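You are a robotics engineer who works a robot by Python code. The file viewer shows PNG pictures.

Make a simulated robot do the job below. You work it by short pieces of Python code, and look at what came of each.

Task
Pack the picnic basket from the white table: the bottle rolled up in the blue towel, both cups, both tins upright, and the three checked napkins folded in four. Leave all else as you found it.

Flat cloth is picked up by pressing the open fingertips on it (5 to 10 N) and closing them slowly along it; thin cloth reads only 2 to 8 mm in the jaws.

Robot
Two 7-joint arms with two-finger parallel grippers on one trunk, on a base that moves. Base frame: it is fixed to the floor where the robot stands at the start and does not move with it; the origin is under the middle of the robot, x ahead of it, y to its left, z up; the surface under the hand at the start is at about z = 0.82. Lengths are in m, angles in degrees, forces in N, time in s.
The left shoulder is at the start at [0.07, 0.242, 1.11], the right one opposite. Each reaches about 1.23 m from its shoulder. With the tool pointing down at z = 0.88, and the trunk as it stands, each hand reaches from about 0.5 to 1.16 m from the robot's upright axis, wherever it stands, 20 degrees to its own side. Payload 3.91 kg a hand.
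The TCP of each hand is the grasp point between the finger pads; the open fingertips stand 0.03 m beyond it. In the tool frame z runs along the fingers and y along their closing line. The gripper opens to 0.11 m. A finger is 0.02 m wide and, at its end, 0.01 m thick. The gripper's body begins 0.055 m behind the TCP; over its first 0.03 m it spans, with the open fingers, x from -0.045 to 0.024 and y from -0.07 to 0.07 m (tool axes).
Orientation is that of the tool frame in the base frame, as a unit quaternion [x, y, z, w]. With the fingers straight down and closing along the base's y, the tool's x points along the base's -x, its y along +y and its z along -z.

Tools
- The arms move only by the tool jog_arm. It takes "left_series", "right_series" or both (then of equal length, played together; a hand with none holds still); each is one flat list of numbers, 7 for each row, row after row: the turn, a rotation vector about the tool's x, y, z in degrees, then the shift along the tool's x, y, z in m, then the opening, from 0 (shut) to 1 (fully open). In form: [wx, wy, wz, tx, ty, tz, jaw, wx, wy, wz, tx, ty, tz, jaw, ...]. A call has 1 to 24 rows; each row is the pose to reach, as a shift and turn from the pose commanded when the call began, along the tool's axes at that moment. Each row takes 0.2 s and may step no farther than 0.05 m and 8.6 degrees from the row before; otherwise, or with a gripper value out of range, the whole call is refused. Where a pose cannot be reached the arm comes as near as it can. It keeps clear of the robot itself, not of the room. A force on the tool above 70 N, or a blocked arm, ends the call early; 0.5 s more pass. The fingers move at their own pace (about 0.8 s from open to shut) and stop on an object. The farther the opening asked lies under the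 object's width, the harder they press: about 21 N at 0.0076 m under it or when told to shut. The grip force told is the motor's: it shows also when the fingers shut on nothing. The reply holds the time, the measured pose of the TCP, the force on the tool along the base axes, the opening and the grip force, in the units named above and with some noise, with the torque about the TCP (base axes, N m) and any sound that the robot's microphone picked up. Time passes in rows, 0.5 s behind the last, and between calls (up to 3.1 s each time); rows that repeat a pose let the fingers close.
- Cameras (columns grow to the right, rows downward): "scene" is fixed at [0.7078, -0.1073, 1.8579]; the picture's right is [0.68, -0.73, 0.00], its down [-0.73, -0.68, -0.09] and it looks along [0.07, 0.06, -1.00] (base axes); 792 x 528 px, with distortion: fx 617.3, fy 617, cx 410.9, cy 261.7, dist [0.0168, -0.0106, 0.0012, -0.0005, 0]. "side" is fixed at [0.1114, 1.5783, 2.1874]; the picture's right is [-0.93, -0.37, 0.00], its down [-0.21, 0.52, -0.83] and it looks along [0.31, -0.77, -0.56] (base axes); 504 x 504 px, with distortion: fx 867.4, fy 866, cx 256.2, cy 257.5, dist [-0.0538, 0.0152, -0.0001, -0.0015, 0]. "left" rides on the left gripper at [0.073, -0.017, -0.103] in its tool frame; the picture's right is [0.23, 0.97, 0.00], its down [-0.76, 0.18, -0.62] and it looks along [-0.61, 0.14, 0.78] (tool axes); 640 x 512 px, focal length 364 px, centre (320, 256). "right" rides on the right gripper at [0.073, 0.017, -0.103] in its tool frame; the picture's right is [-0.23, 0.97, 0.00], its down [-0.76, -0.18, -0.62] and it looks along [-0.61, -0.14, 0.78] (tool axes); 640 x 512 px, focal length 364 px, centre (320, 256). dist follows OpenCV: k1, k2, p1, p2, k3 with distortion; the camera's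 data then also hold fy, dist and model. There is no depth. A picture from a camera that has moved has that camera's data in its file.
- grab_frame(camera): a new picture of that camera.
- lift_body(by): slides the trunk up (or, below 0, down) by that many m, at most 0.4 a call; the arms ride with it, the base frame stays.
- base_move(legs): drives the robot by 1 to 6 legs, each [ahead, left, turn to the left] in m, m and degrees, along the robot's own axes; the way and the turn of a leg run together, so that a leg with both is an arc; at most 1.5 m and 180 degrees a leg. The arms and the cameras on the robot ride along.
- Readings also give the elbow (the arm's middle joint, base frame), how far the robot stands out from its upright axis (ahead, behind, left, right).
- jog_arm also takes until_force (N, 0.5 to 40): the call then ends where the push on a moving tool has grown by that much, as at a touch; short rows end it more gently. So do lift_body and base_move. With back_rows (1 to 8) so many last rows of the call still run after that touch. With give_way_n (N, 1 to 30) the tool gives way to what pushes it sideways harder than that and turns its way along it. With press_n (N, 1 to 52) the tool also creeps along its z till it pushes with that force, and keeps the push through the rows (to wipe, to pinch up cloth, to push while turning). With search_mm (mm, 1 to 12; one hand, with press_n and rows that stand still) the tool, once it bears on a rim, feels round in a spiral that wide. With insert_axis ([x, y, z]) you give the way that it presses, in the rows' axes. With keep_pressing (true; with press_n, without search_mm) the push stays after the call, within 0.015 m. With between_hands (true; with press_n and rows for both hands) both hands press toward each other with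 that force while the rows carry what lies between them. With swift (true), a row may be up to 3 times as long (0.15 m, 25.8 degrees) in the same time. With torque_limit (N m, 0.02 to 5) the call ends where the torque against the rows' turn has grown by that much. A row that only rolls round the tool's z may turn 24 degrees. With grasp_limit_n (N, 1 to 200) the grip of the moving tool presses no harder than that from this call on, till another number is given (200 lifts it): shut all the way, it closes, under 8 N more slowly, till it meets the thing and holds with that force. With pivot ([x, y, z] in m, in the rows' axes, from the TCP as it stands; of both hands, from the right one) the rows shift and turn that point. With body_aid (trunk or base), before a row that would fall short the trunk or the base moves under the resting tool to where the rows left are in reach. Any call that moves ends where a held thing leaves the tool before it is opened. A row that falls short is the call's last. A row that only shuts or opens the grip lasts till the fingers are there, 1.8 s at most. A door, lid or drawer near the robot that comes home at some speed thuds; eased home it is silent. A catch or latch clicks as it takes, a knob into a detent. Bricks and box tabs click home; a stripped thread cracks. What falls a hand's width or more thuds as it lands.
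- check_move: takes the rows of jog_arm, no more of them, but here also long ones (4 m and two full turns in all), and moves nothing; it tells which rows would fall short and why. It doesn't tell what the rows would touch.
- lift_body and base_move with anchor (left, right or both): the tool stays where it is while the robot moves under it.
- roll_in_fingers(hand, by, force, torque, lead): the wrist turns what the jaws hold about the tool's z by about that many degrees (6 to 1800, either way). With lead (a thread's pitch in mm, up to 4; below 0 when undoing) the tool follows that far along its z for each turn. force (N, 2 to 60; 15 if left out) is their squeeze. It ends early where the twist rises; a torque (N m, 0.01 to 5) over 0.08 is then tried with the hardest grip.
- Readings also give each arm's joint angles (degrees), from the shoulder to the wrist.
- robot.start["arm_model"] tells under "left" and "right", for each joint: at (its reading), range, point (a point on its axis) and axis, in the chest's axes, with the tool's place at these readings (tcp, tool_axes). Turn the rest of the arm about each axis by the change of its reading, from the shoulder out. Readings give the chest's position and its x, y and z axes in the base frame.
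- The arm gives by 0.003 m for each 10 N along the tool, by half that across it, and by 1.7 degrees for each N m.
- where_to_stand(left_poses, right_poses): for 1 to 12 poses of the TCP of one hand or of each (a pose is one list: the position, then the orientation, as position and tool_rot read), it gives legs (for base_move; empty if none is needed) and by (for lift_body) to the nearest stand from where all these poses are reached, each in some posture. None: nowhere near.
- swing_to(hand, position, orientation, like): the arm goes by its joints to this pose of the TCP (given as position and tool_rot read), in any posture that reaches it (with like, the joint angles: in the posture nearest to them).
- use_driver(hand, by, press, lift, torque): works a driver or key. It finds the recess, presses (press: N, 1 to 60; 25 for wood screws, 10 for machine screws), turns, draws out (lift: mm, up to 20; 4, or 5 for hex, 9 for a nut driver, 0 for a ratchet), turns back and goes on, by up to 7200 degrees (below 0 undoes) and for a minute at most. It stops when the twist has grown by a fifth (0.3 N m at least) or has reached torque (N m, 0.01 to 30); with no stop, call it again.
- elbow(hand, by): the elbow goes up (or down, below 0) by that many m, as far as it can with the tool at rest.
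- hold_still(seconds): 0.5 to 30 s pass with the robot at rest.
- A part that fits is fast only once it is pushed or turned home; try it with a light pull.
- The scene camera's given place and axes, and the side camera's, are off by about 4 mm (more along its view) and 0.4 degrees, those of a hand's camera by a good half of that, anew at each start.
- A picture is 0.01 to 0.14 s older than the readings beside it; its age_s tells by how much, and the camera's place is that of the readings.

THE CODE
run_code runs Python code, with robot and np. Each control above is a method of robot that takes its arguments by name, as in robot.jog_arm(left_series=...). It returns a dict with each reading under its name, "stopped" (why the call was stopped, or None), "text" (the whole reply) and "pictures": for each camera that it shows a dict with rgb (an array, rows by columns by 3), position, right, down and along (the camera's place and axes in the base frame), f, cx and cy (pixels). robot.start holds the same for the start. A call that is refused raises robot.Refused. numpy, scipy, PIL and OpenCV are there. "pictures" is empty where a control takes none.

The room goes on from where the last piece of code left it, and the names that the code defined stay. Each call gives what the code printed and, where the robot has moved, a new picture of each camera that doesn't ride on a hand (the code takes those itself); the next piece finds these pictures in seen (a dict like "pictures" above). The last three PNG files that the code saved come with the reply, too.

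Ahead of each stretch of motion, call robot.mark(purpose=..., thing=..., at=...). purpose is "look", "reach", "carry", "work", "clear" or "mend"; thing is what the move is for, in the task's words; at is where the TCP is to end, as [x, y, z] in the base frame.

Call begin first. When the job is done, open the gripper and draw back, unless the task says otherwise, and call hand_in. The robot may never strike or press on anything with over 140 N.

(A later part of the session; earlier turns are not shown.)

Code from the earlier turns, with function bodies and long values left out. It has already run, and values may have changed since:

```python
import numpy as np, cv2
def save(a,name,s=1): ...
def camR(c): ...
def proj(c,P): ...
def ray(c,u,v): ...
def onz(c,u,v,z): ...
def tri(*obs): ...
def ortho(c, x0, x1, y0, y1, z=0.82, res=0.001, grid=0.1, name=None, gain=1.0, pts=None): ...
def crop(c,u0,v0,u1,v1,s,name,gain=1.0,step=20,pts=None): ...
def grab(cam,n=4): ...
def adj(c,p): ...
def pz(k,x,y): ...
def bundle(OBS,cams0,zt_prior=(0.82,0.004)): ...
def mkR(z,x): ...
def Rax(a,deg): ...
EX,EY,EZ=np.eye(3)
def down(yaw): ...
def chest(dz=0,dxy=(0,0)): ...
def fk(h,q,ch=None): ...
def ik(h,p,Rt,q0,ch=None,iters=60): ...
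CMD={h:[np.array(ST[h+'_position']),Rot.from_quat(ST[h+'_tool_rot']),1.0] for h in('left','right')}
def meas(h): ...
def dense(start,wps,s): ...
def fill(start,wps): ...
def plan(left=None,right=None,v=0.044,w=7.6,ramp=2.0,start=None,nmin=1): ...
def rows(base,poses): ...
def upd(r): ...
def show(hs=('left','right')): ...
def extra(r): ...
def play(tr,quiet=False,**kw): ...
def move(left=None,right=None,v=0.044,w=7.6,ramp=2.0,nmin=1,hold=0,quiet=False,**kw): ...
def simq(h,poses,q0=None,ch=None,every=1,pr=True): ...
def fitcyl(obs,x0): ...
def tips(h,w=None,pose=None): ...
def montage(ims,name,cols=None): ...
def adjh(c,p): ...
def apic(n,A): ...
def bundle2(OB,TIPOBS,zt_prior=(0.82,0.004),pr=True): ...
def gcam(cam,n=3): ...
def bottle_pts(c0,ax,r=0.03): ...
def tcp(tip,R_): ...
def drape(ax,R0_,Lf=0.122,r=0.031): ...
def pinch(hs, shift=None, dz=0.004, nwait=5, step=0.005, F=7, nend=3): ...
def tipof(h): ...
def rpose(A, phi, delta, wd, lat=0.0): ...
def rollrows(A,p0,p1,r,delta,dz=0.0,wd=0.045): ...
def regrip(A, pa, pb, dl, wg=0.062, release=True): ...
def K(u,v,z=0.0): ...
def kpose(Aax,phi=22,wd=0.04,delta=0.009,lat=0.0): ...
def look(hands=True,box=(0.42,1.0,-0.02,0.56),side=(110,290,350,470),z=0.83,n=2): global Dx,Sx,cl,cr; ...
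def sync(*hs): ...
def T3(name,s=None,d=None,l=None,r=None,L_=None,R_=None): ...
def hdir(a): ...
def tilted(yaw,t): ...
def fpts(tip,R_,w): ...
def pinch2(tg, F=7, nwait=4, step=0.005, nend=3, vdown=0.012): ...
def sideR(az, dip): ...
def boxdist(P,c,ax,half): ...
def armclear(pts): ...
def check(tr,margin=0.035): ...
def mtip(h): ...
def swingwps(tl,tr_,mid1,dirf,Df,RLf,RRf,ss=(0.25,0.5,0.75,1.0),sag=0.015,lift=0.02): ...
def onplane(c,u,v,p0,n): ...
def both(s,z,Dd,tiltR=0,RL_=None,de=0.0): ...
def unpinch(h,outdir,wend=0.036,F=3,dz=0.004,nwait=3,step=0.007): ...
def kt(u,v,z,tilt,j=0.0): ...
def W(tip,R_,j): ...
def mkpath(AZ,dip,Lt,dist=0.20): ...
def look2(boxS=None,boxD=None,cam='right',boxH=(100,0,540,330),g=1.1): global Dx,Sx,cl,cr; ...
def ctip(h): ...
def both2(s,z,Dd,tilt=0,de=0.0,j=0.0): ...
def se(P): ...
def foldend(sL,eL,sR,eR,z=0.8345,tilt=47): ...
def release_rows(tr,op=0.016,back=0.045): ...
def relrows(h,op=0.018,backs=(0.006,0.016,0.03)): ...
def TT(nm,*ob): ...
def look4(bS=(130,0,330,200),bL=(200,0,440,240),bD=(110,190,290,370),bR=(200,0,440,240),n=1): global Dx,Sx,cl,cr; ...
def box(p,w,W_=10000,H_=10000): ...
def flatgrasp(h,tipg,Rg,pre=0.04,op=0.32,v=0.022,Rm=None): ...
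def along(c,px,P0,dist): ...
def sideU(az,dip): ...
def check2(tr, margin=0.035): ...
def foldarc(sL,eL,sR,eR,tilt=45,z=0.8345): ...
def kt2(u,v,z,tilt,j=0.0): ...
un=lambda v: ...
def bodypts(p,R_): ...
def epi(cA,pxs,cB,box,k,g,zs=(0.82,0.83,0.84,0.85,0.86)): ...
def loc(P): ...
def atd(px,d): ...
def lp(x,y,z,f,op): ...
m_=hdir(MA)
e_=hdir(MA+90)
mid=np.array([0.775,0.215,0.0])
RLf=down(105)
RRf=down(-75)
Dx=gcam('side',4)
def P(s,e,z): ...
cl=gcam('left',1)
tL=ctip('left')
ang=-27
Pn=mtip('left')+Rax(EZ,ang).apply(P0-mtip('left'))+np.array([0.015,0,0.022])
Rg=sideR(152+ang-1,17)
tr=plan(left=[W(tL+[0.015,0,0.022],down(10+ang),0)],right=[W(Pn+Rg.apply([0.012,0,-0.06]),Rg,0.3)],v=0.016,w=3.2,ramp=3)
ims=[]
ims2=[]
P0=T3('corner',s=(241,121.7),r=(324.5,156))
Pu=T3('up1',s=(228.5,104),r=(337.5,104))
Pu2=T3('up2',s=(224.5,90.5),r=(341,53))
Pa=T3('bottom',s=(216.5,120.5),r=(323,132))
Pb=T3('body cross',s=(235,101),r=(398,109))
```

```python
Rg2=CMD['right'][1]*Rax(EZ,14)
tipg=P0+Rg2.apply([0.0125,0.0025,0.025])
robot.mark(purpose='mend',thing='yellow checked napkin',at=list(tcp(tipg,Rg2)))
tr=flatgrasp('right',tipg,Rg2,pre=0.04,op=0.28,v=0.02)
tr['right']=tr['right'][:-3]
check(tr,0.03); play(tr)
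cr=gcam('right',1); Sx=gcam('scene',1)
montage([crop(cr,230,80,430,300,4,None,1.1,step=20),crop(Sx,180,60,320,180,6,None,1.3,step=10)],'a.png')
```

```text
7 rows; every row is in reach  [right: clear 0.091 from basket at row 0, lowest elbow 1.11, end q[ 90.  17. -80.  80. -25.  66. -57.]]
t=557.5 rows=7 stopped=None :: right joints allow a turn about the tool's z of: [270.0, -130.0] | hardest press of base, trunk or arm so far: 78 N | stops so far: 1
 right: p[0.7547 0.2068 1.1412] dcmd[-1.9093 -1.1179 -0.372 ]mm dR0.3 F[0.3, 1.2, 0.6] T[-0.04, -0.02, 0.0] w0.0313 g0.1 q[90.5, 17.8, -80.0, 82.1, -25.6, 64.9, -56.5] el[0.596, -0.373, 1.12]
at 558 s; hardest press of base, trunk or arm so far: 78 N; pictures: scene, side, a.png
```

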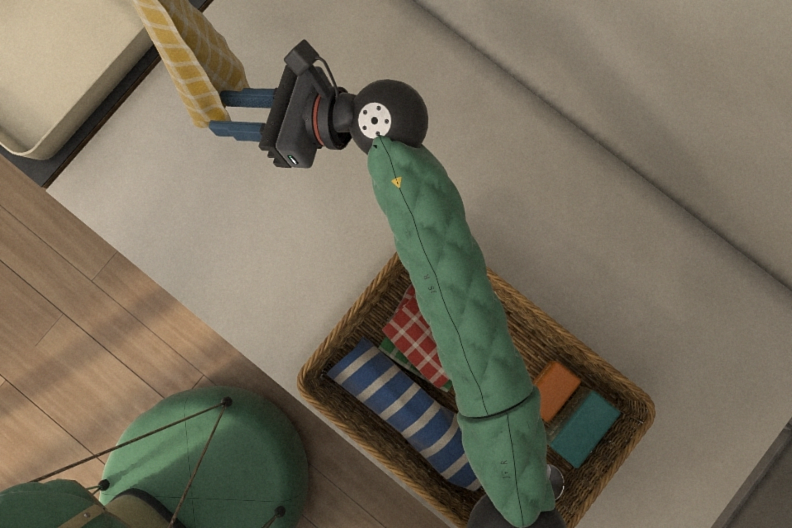

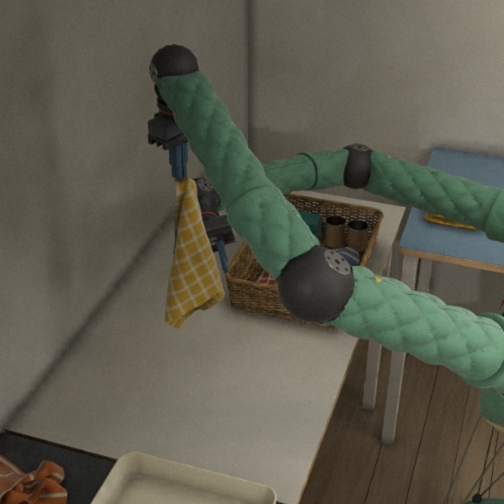

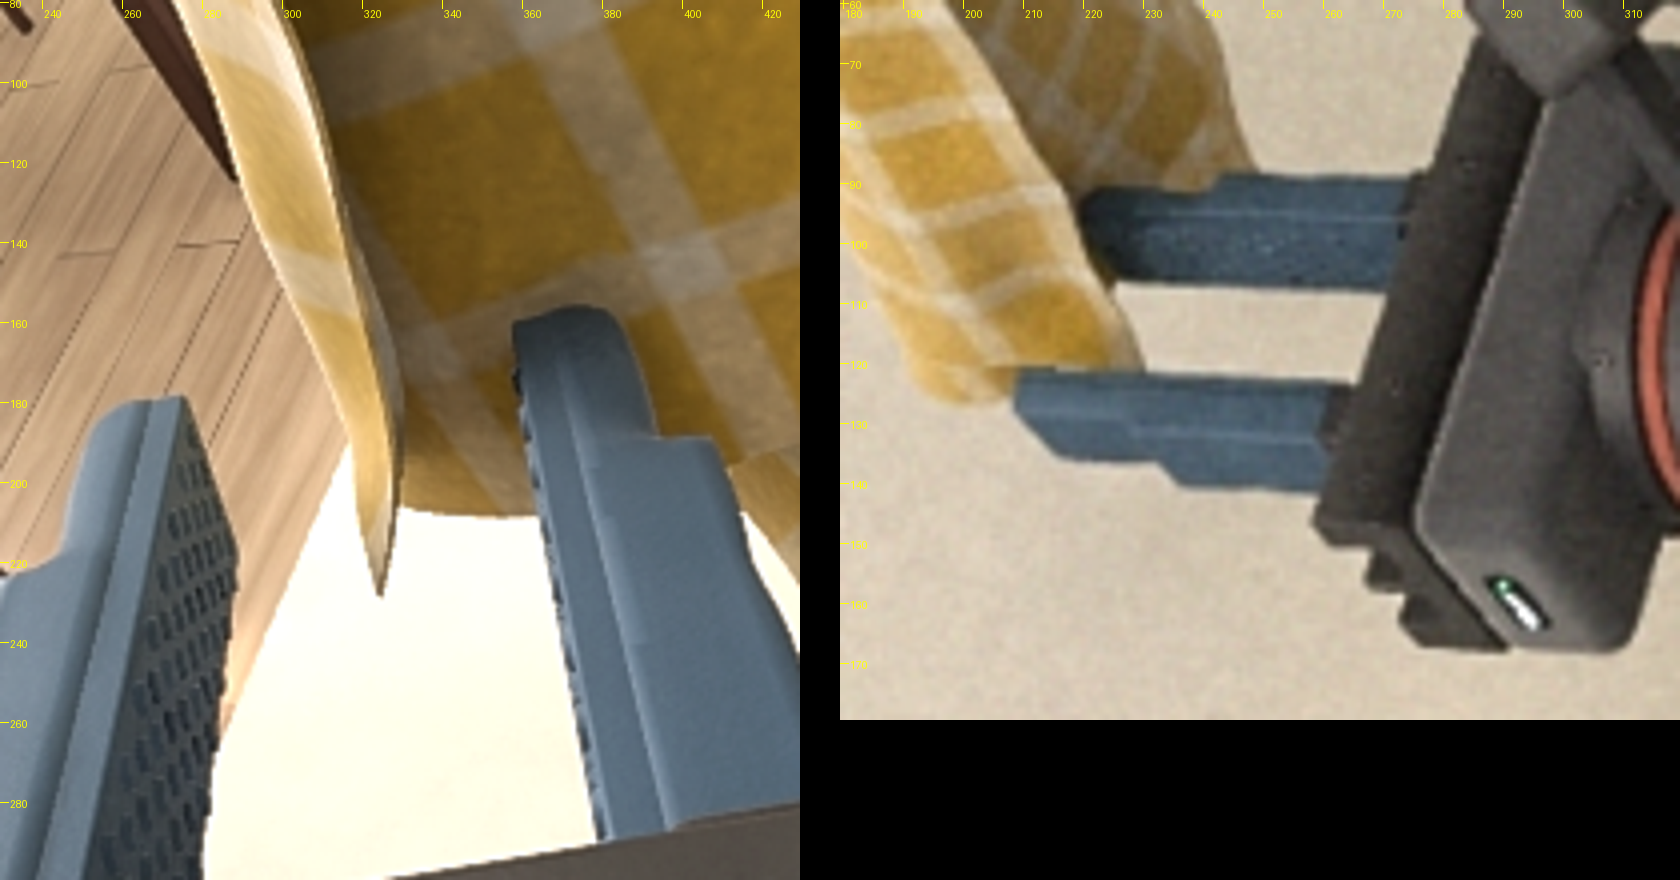

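```python
Rm_=meas('right')[1]; tipm=mtip('right')
print(loc(T3('corner',s=(231,123),r=(324,228.5))))
p,R_,_=CMD['right']; p2=p+R_.apply([0,-0.001,0.002])
tr={'right':[[p,R_,0.022/0.11],[p2,R_,0.014/0.11],[p2,R_,0.014/0.11]]}
play(tr)
cr=gcam('right',1); Sx=gcam('scene',1)
montage([crop(cr,230,80,430,300,4,None,1.1,step=20),crop(Sx,180,60,320,180,6,None,1.3,step=10)],'a.png')
```

```text
corner [0.7418 0.2166 1.1232] [[-0.5, -0.5], [-0.6, 1.9]]
[-0.0136 -0.0021 -0.0101]
t=559.7 rows=3 stopped=None :: right joints allow a turn about the tool's z of: [270.0, -130.0] | hardest press of base, trunk or arm so far: 78 N | stops so far: 1
 right: p[0.7537 0.2081 1.1411] dcmd[-0.9959 -0.9195 -0.1186]mm dR0.1 F[0.4, 0.9, 0.3] T[-0.01, 0.01, 0.0] w0.0143 g0.0 q[90.5, 17.7, -80.0, 82.1, -25.6, 64.8, -56.3] el[0.596, -0.372, 1.12]
at 560 s; hardest press of base, trunk or arm so far: 78 N; pictures: scene, side, a.png
```

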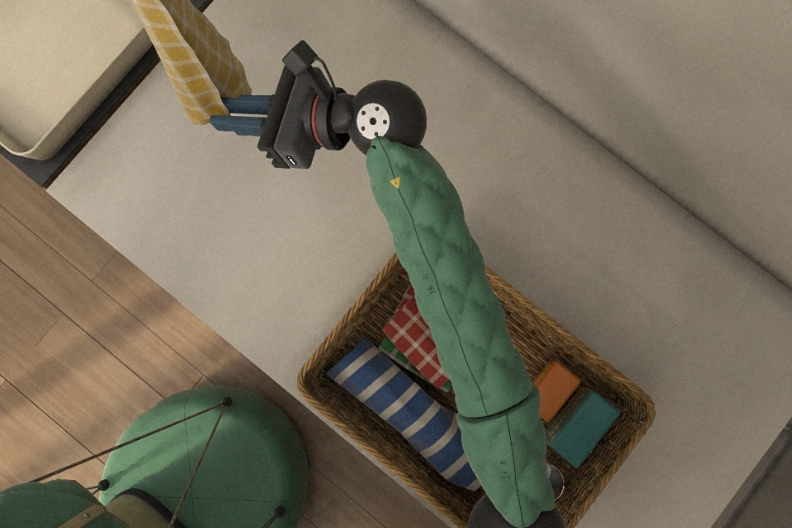

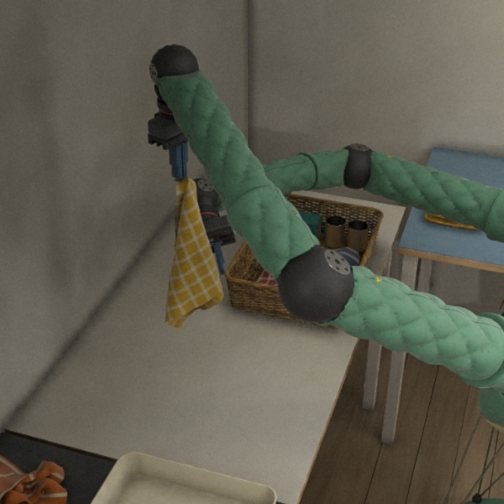

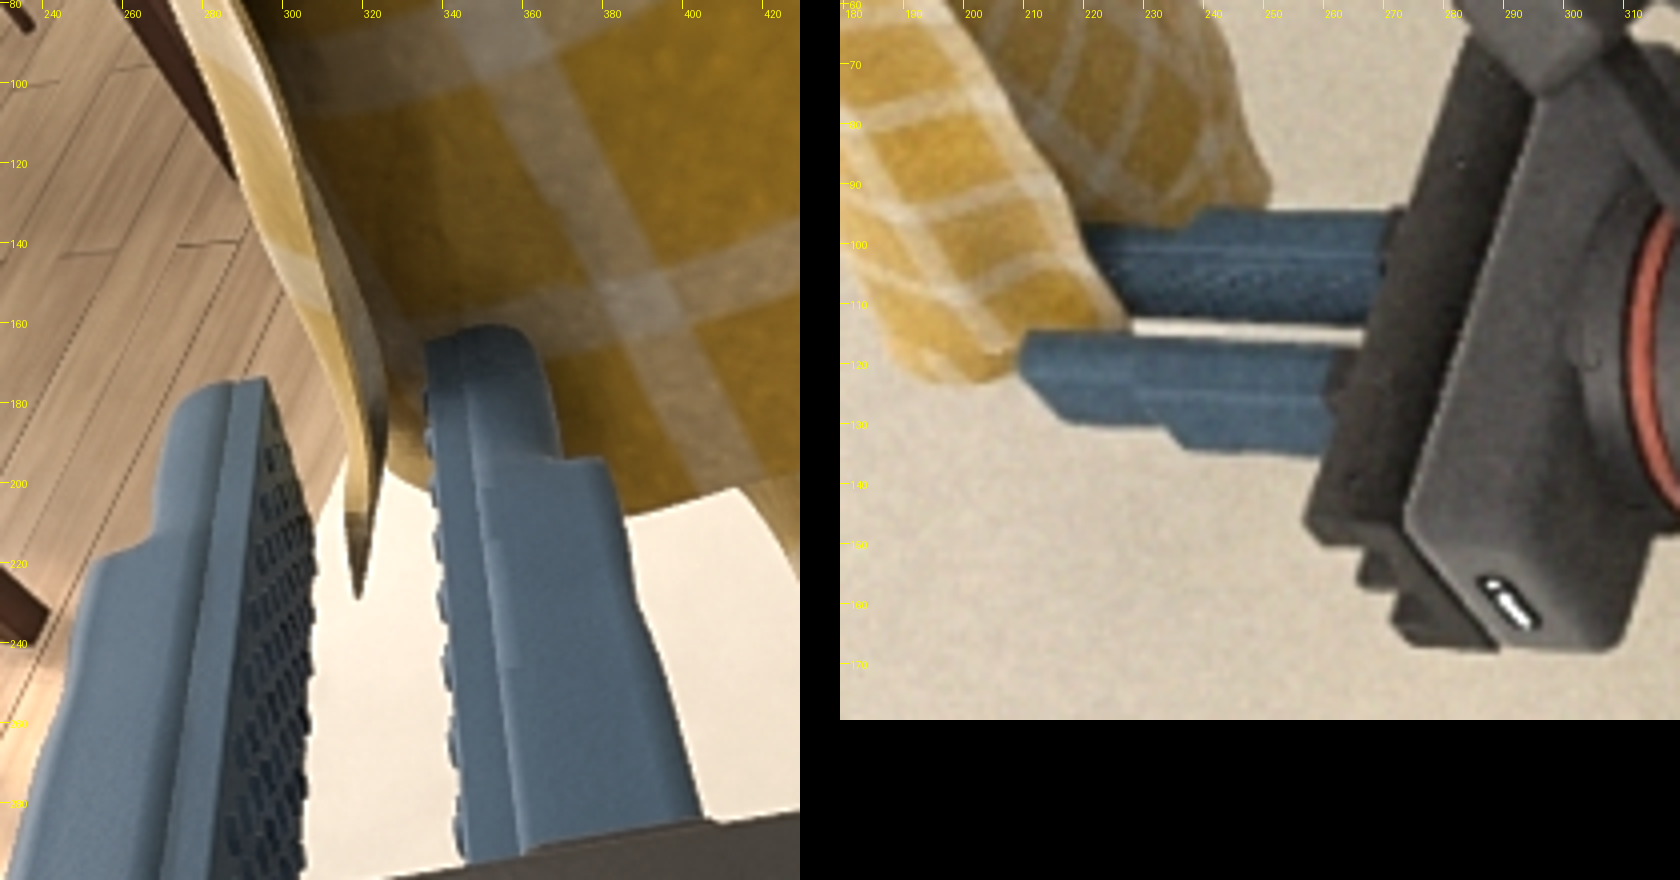

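```python
p,R_,j=CMD['right']
tr={'right':[[p+R_.apply([0,y,z]),R_,j] for y,z in ((0,-0.006),(0,-0.013),(0,-0.017),(0,-0.017),(-0.001,-0.014),(-0.002,-0.009),(-0.002,-0.005),(-0.002,-0.003))]}
check(tr,0.03); play(tr)
cr=gcam('right',1); Sx=gcam('scene',1)
montage([crop(cr,230,80,430,300,4,None,1.1,step=20),crop(Sx,180,60,320,180,6,None,1.3,step=10)],'a.png')
```

```text
8 rows; every row is in reach  [right: clear 0.098 from basket at row 7, lowest elbow 1.12, end q[ 90.  17. -80.  80. -25.  66. -57.]]
t=562.6 rows=8 stopped=None :: right joints allow a turn about the tool's z of: [270.0, -130.0] | hardest press of base, trunk or arm so far: 78 N | stops so far: 1
 right: p[0.7535 0.2049 1.1422] dcmd[-1.1122 -0.7732 -0.3584]mm dR0.1 F[0.4, 1.1, 0.5] T[-0.04, -0.01, 0.0] w0.0143 g0.1 q[90.3, 18.0, -79.7, 82.3, -25.9, 65.0, -56.0] el[0.596, -0.375, 1.119]
at 563 s; hardest press of base, trunk or arm so far: 78 N; pictures: scene, side, a.png
```

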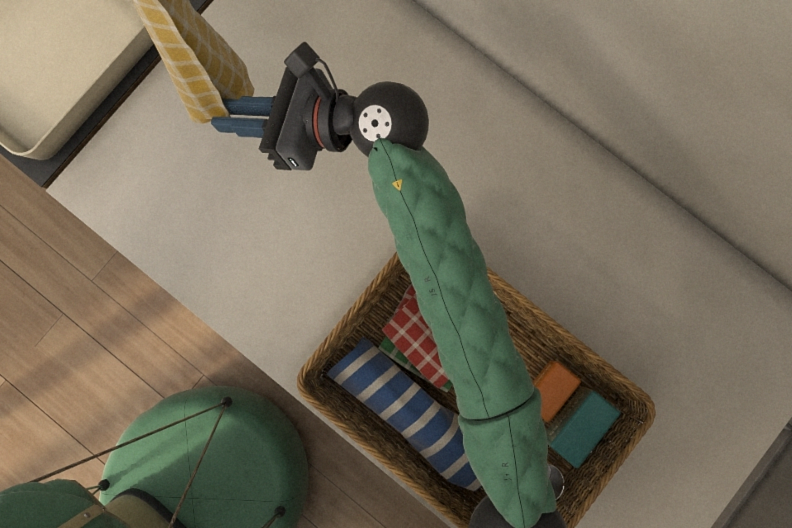

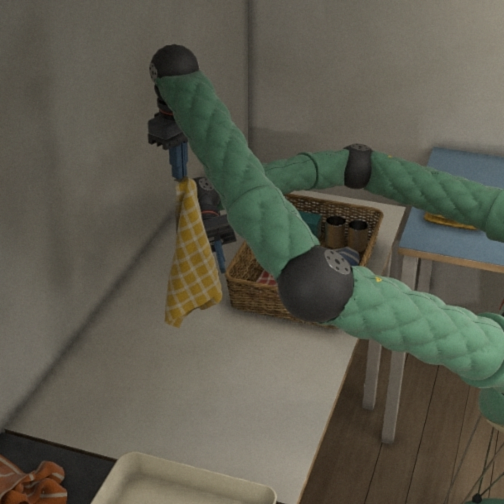

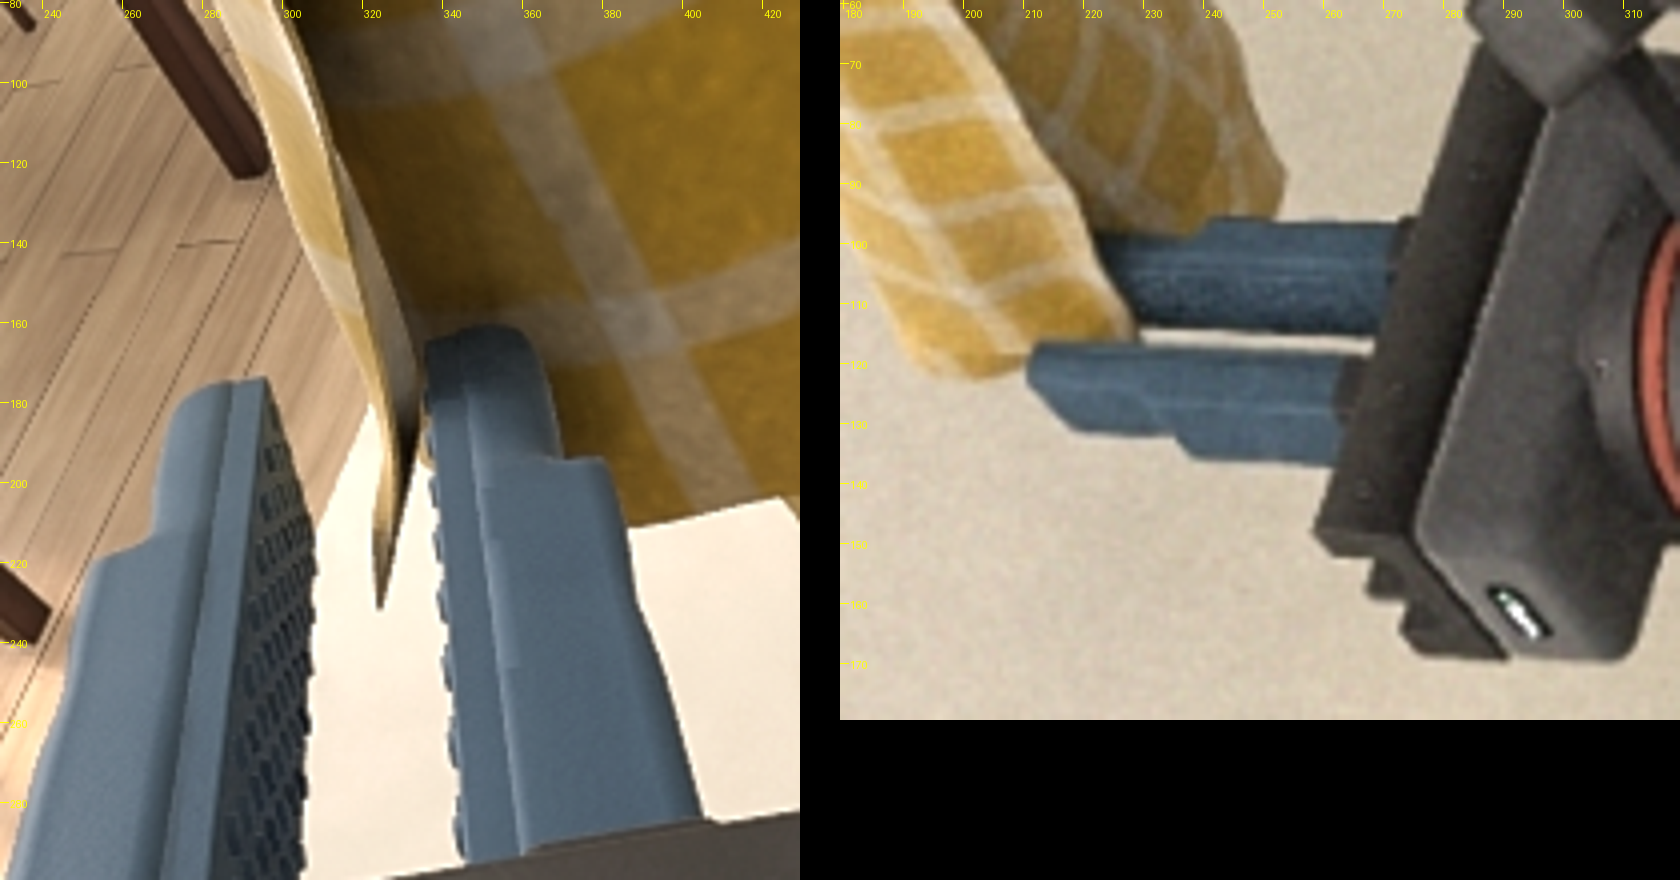

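```python
p,R_,j=CMD['right']
tr={'right':[[p+R_.apply([-0.001,0.003,0.001]),R_,0.0],[p+R_.apply([-0.002,0.004,0.001]),R_,0.0],[p+R_.apply([-0.002,0.004,0.001]),R_,0.0]]}
play(tr)
cr=gcam('right',1); Sx=gcam('scene',1)
montage([crop(cr,230,80,430,300,4,None,1.1,step=20),crop(Sx,180,60,320,180,6,None,1.3,step=10)],'a.png')
```

```text
t=563.5 rows=3 stopped=None :: right joints allow a turn about the tool's z of: [270.0, -130.0] | hardest press of base, trunk or arm so far: 78 N | stops so far: 1
 right: p[0.756  0.2069 1.1391] dcmd[-1.3694 -0.7609 -0.3848]mm dR0.2 F[0.3, 0.9, 0.4] T[-0.01, 0.0, -0.01] w0.0019 g21.2 q[90.2, 17.7, -79.7, 81.9, -26.0, 65.2, -56.2] el[0.596, -0.372, 1.1169]
at 564 s; hardest press of base, trunk or arm so far: 78 N; pictures: scene, side, a.png
```

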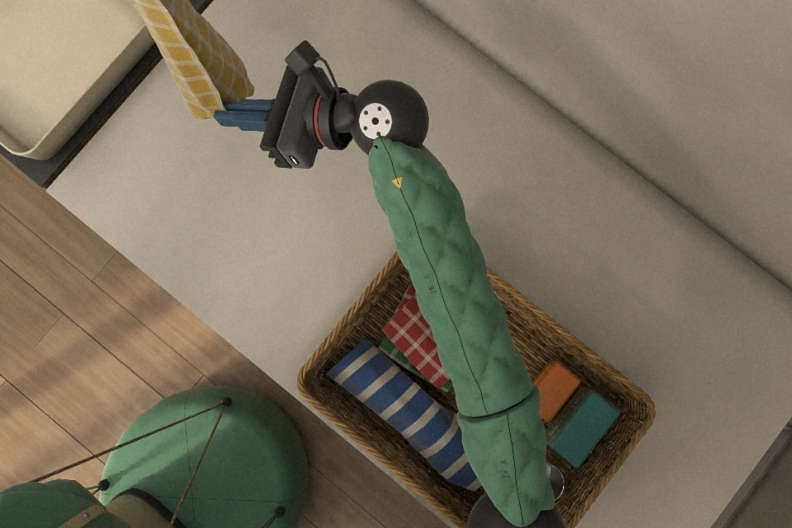

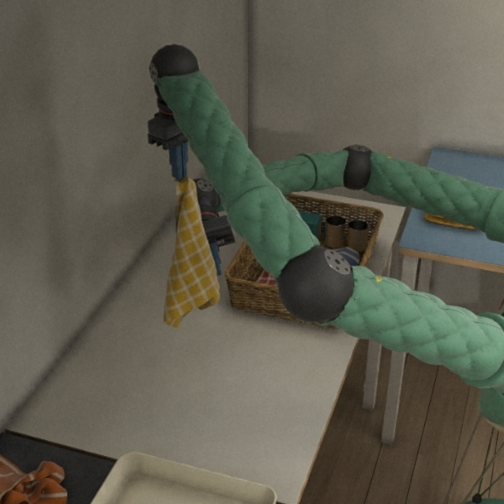

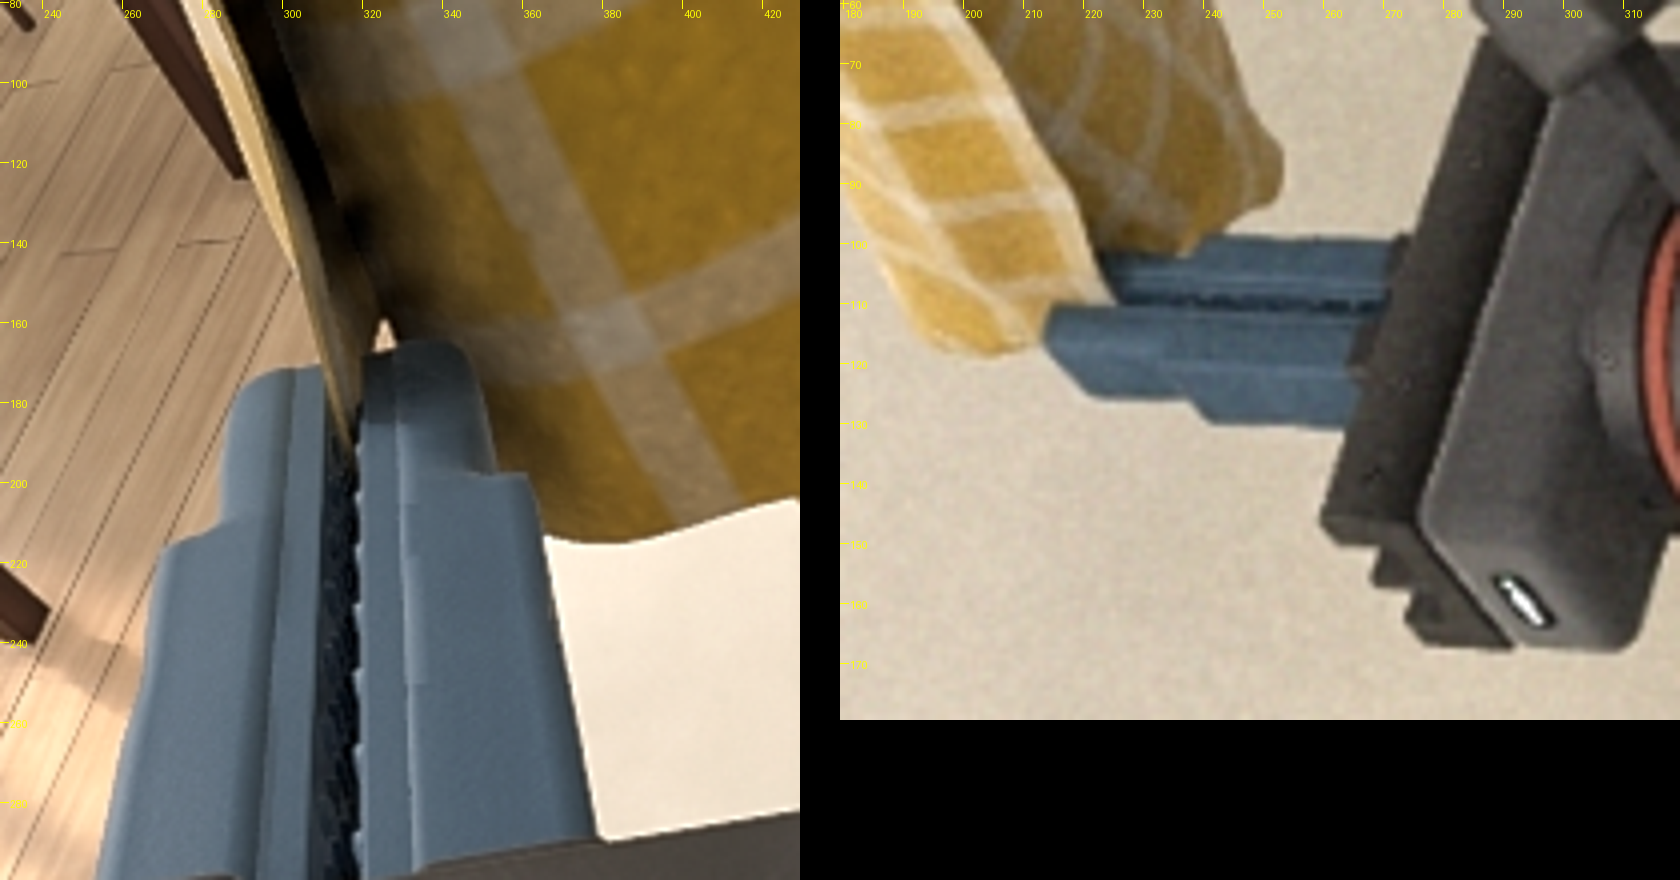

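```python
robot.mark(purpose='work',thing='yellow checked napkin',at=list(mid+EZ*1.165+m_*0.04))
wl,wr=swingwps(ctip('left'),ctip('right'),mid+EZ*1.135+m_*0.04,un(e_-EZ*0.092),0.254,RLf,RRf,sag=0.012,lift=0.035)
tr=plan(left=wl,right=wr,v=0.028,w=6.5,ramp=3)
check(tr,0.03); play(tr)
look4(bS=(130,0,430,300),bL=(120,0,520,330),bD=(100,210,300,410),bR=(120,0,520,330),n=1)
```

```text
22 rows; every row is in reach  [left: clear 0.159 from table at row 0, lowest elbow 1.36, end q[ 133.   48. -126.   96.  -63.   87.  -37.]] [right: clear 0.097 from basket at row 0, lowest elbow 1.12, end q[ 118.   10. -106.   72.  -60.   89.  -47.]]
t=569.1 rows=22 stopped=None :: left joints allow a turn about the tool's z of: [140.0, -210.0] | right joints allow a turn about the tool's z of: [240.0, -130.0] | hardest press of base, trunk or arm so far: 78 N | stops so far: 1
 left: p[0.7806 0.3449 1.1529] dcmd[-0.3052 -2.6095 -0.4651]mm dR0.4 F[0.4, 0.4, -0.7] T[-0.03, 0.05, 0.0] w0.002 g3.4 q[132.1, 49.5, -122.1, 97.1, -64.8, 89.0, -35.2] el[0.362, 0.633, 1.345]
 right: p[0.8455 0.103  1.1758] dcmd[-0.8688 -0.1961 -0.8349]mm dR0.4 F[-0.5, 0.2, -0.7] T[-0.03, -0.03, 0.01] w0.0019 g21.4 q[119.4, 11.1, -106.0, 74.2, -60.3, 88.6, -46.6] el[0.543, -0.312, 1.363]
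at 570 s; hardest press of base, trunk or arm so far: 78 N; pictures: scene, side, a.png, b.png
```

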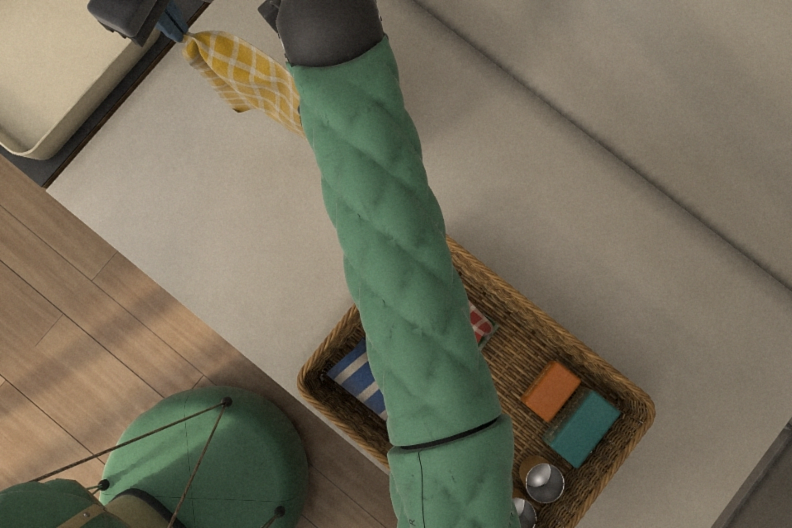

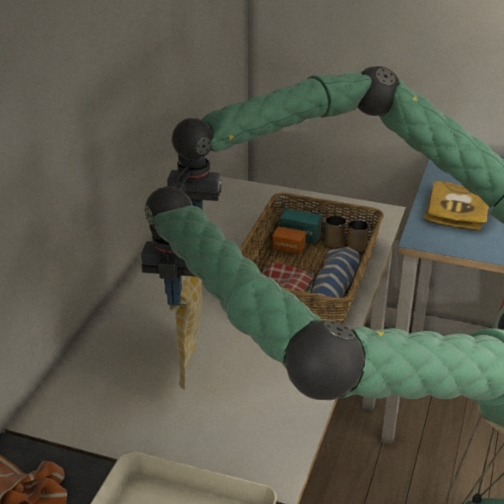

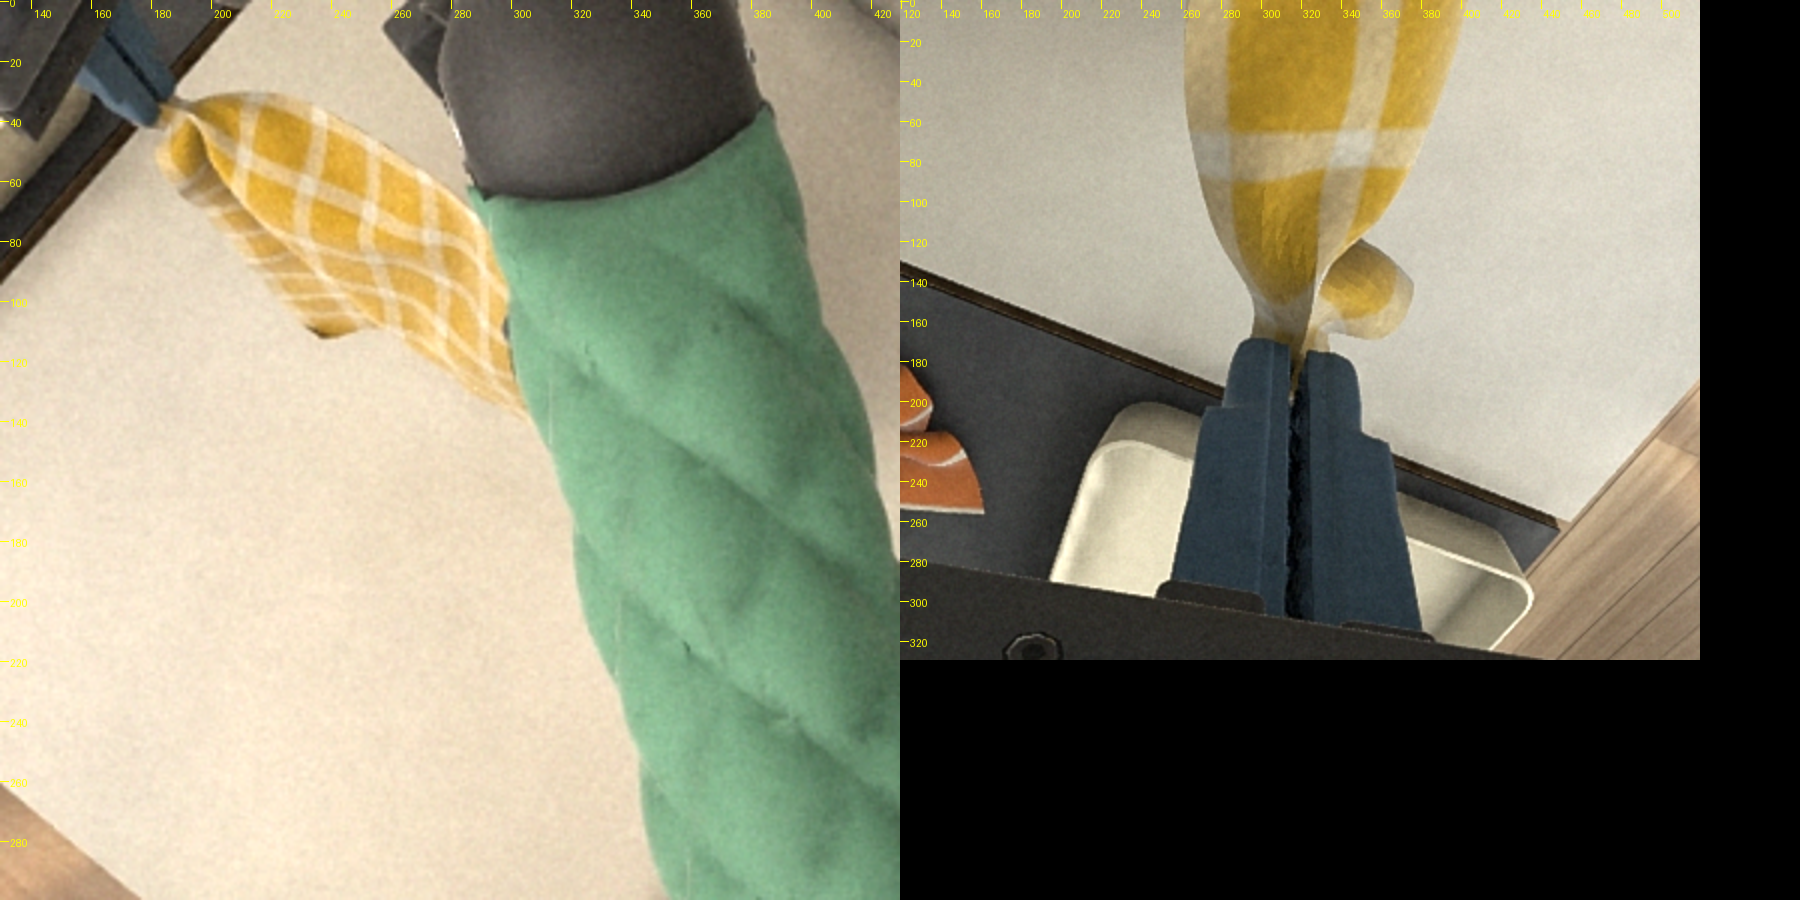

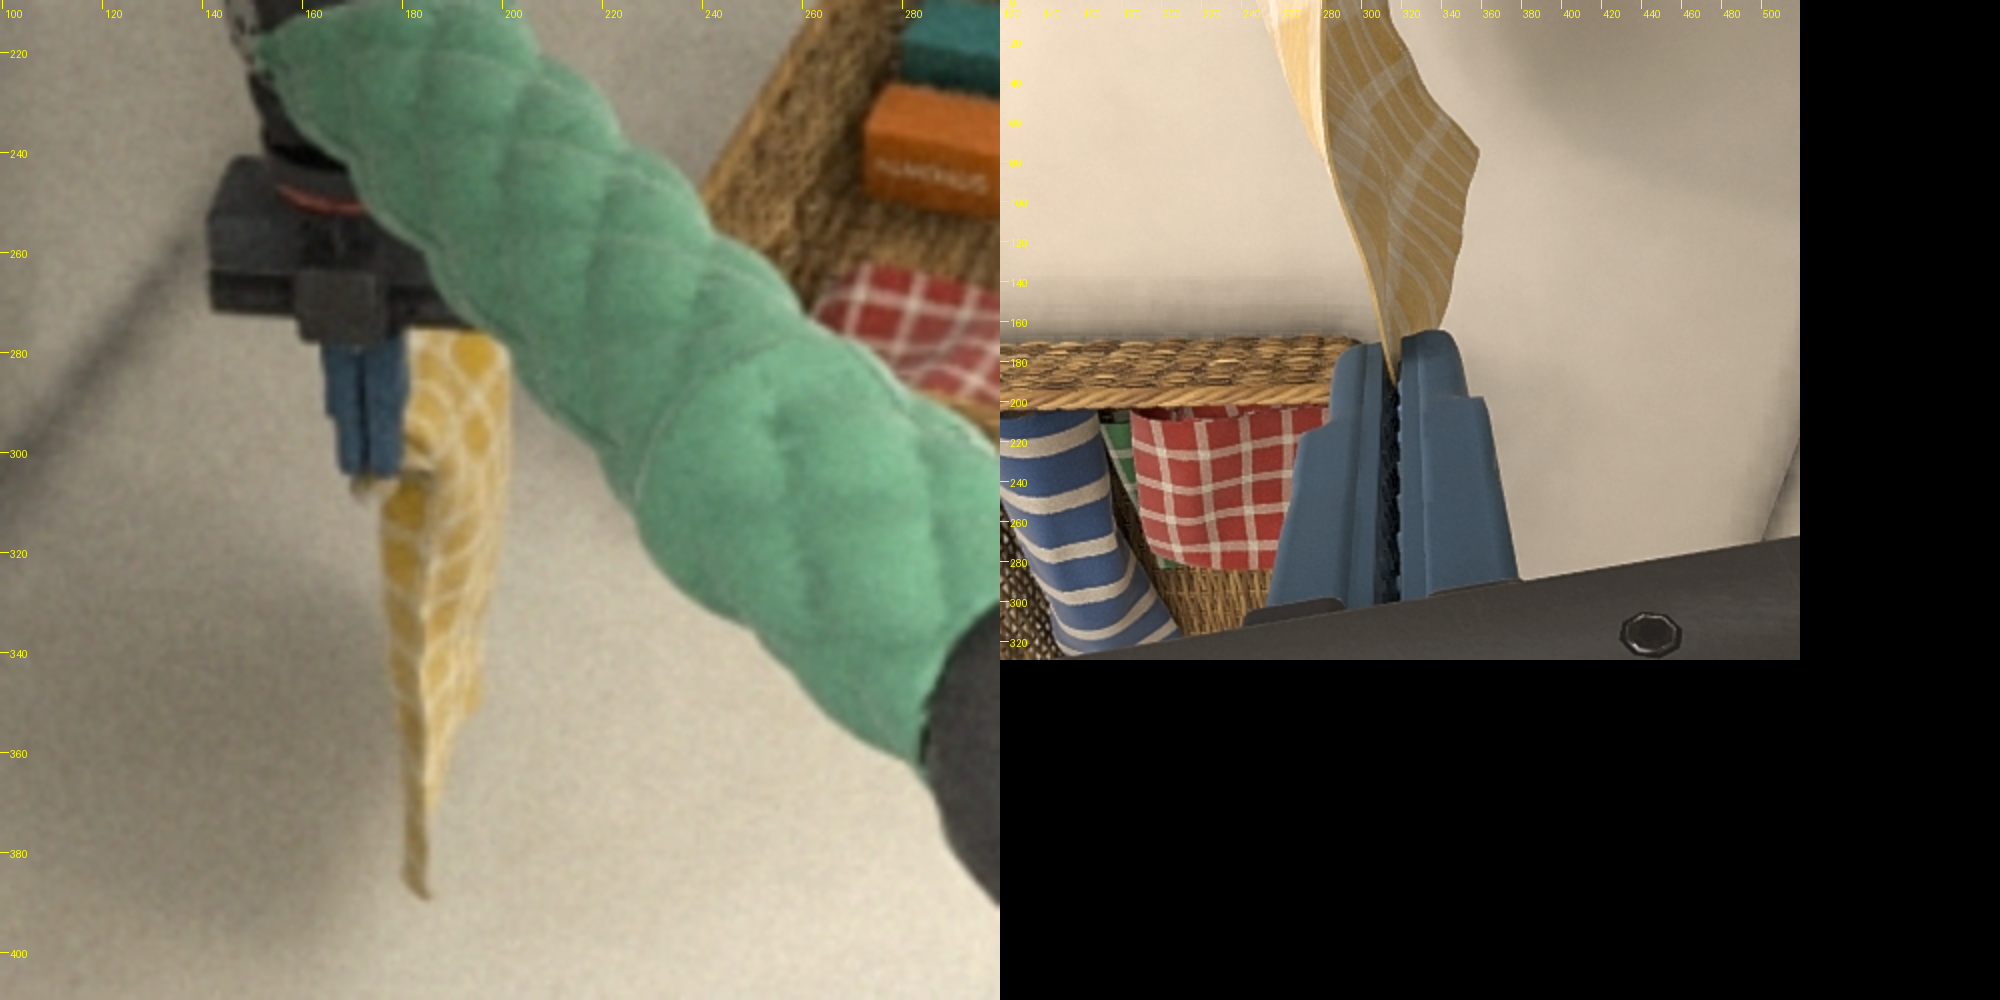

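```python
print('BL',se(T3('bl',s=(236.5,112.5),d=(185.3,389.5))))
for z in (0.86,0.87,0.88,0.89):
    Q=onz(cr,359.5,75,z); print(se(Q),np.round(proj(Dx,Q),1),np.linalg.norm(Q-mtip('right')).round(4))
print(se(mtip('left')),se(mtip('right')))
montage([crop(Sx,165,15,265,125,8,None,1.4,step=10),crop(cl,240,80,400,220,6,None,1.3,step=10)],'a.png')
```

```text
bl [0.7731 0.3309 0.8743] [[0.4, -1.0], [0.8, 0.1]]
BL [0.0282 0.1125 0.8743]
[ 0.0765 -0.1538  0.86  ] [187.  318.2] 0.2895
[ 0.076  -0.1515  0.87  ] [186.9 315.6] 0.2794
[ 0.0755 -0.1491  0.88  ] [186.7 313. ] 0.2692
[ 0.0749 -0.1468  0.89  ] [186.6 310.4] 0.2591
[0.039  0.1242 1.1229] [ 0.0393 -0.1265  1.1458]
at 570 s; hardest press of base, trunk or arm so far: 78 N; pictures: a.png
```

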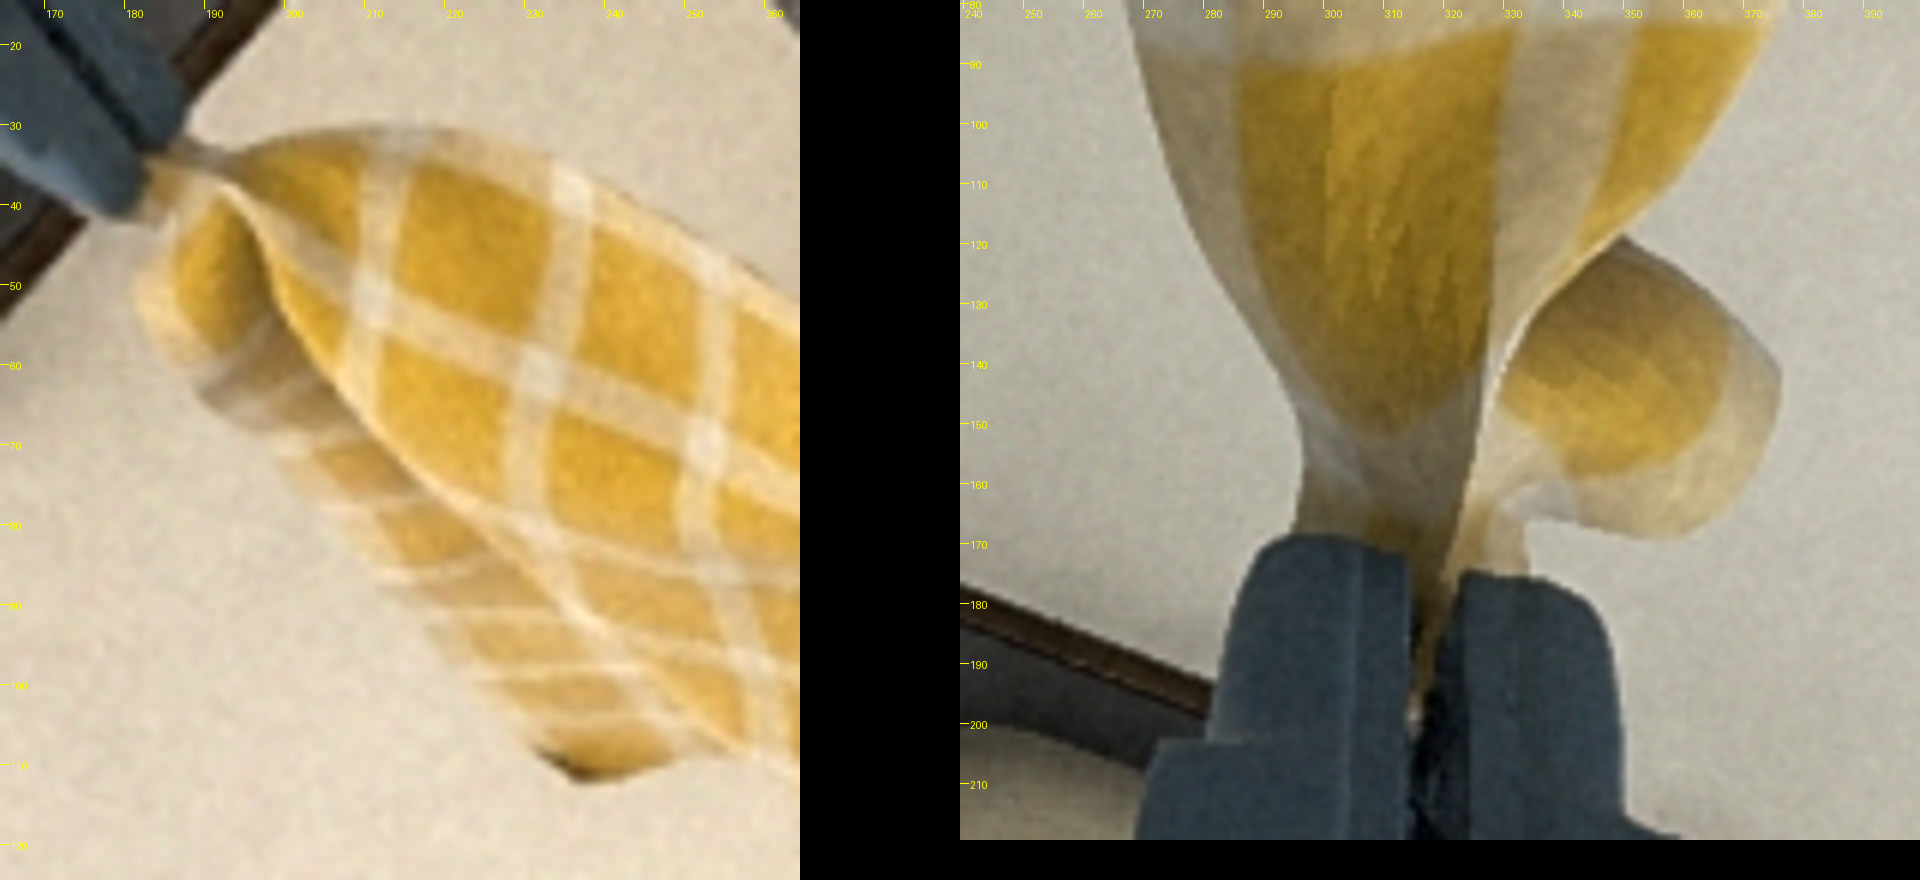

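```python
sync('left','right')
LAY2=[(0.036,1.097,0),(0.0,1.076,-3),(-0.05,1.053,-4),(-0.11,1.003,-4),(-0.168,0.953,6),(-0.135,0.935,20),(-0.095,0.908,33)]
wl=[];wr=[]
for s,z,t in LAY2:
    ax=(Rax(e_,t)*RLf).apply([0,0,1])
    tl=t if t<0 else t*0.4
    wl.append(W(P(s,0.134,z)+ax*0.013,Rax(e_,tl)*RLf,0)); wr.append(W(P(s,-0.127,z)-ax*0.013,Rax(e_,t)*RRf,0))
robot.mark(purpose='work',thing='yellow checked napkin',at=list(mid+m_*-0.03+EZ*0.86))
tr=plan(left=wl,right=wr,v=0.026,w=6)
check(tr,0.03); play(tr)
look(True)
```

```text
19 rows; every row is in reach  [left: clear 0.157 from table at row 18, lowest elbow 1.26, end q[ 122.   56. -129.  115.  -67.   78.  -27.]] [right: clear 0.146 from basket at row 18, lowest elbow 1.23, end q[ 105.   12. -113.   81.  -47.   96.  -44.]]
t=575.0 rows=19 stopped=None :: left joints allow a turn about the tool's z of: [150.0, -200.0] | right joints allow a turn about the tool's z of: [240.0, -140.0] | hardest press of base, trunk or arm so far: 78 N | stops so far: 1
 left: p[0.6486 0.3217 0.9262] dcmd[ 0.2667  1.9132 -0.1046]mm dR0.1 F[0.2, 0.1, -0.6] T[-0.04, 0.02, 0.02] w0.0019 g3.2 q[119.5, 58.3, -125.2, 116.0, -68.7, 80.5, -25.8] el[0.351, 0.686, 1.242]
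 right: p[0.7391 0.0736 0.9444] dcmd[ 0.3715 -0.201   0.3372]mm dR0.6 F[-0.3, 0.3, 0.3] T[-0.01, 0.01, -0.02] w0.0019 g21.2 q[106.2, 12.3, -112.8, 83.0, -47.5, 95.1, -42.9] el[0.588, -0.325, 1.243]
at 576 s; hardest press of base, trunk or arm so far: 78 N; pictures: scene, side, a.png, b.png
```

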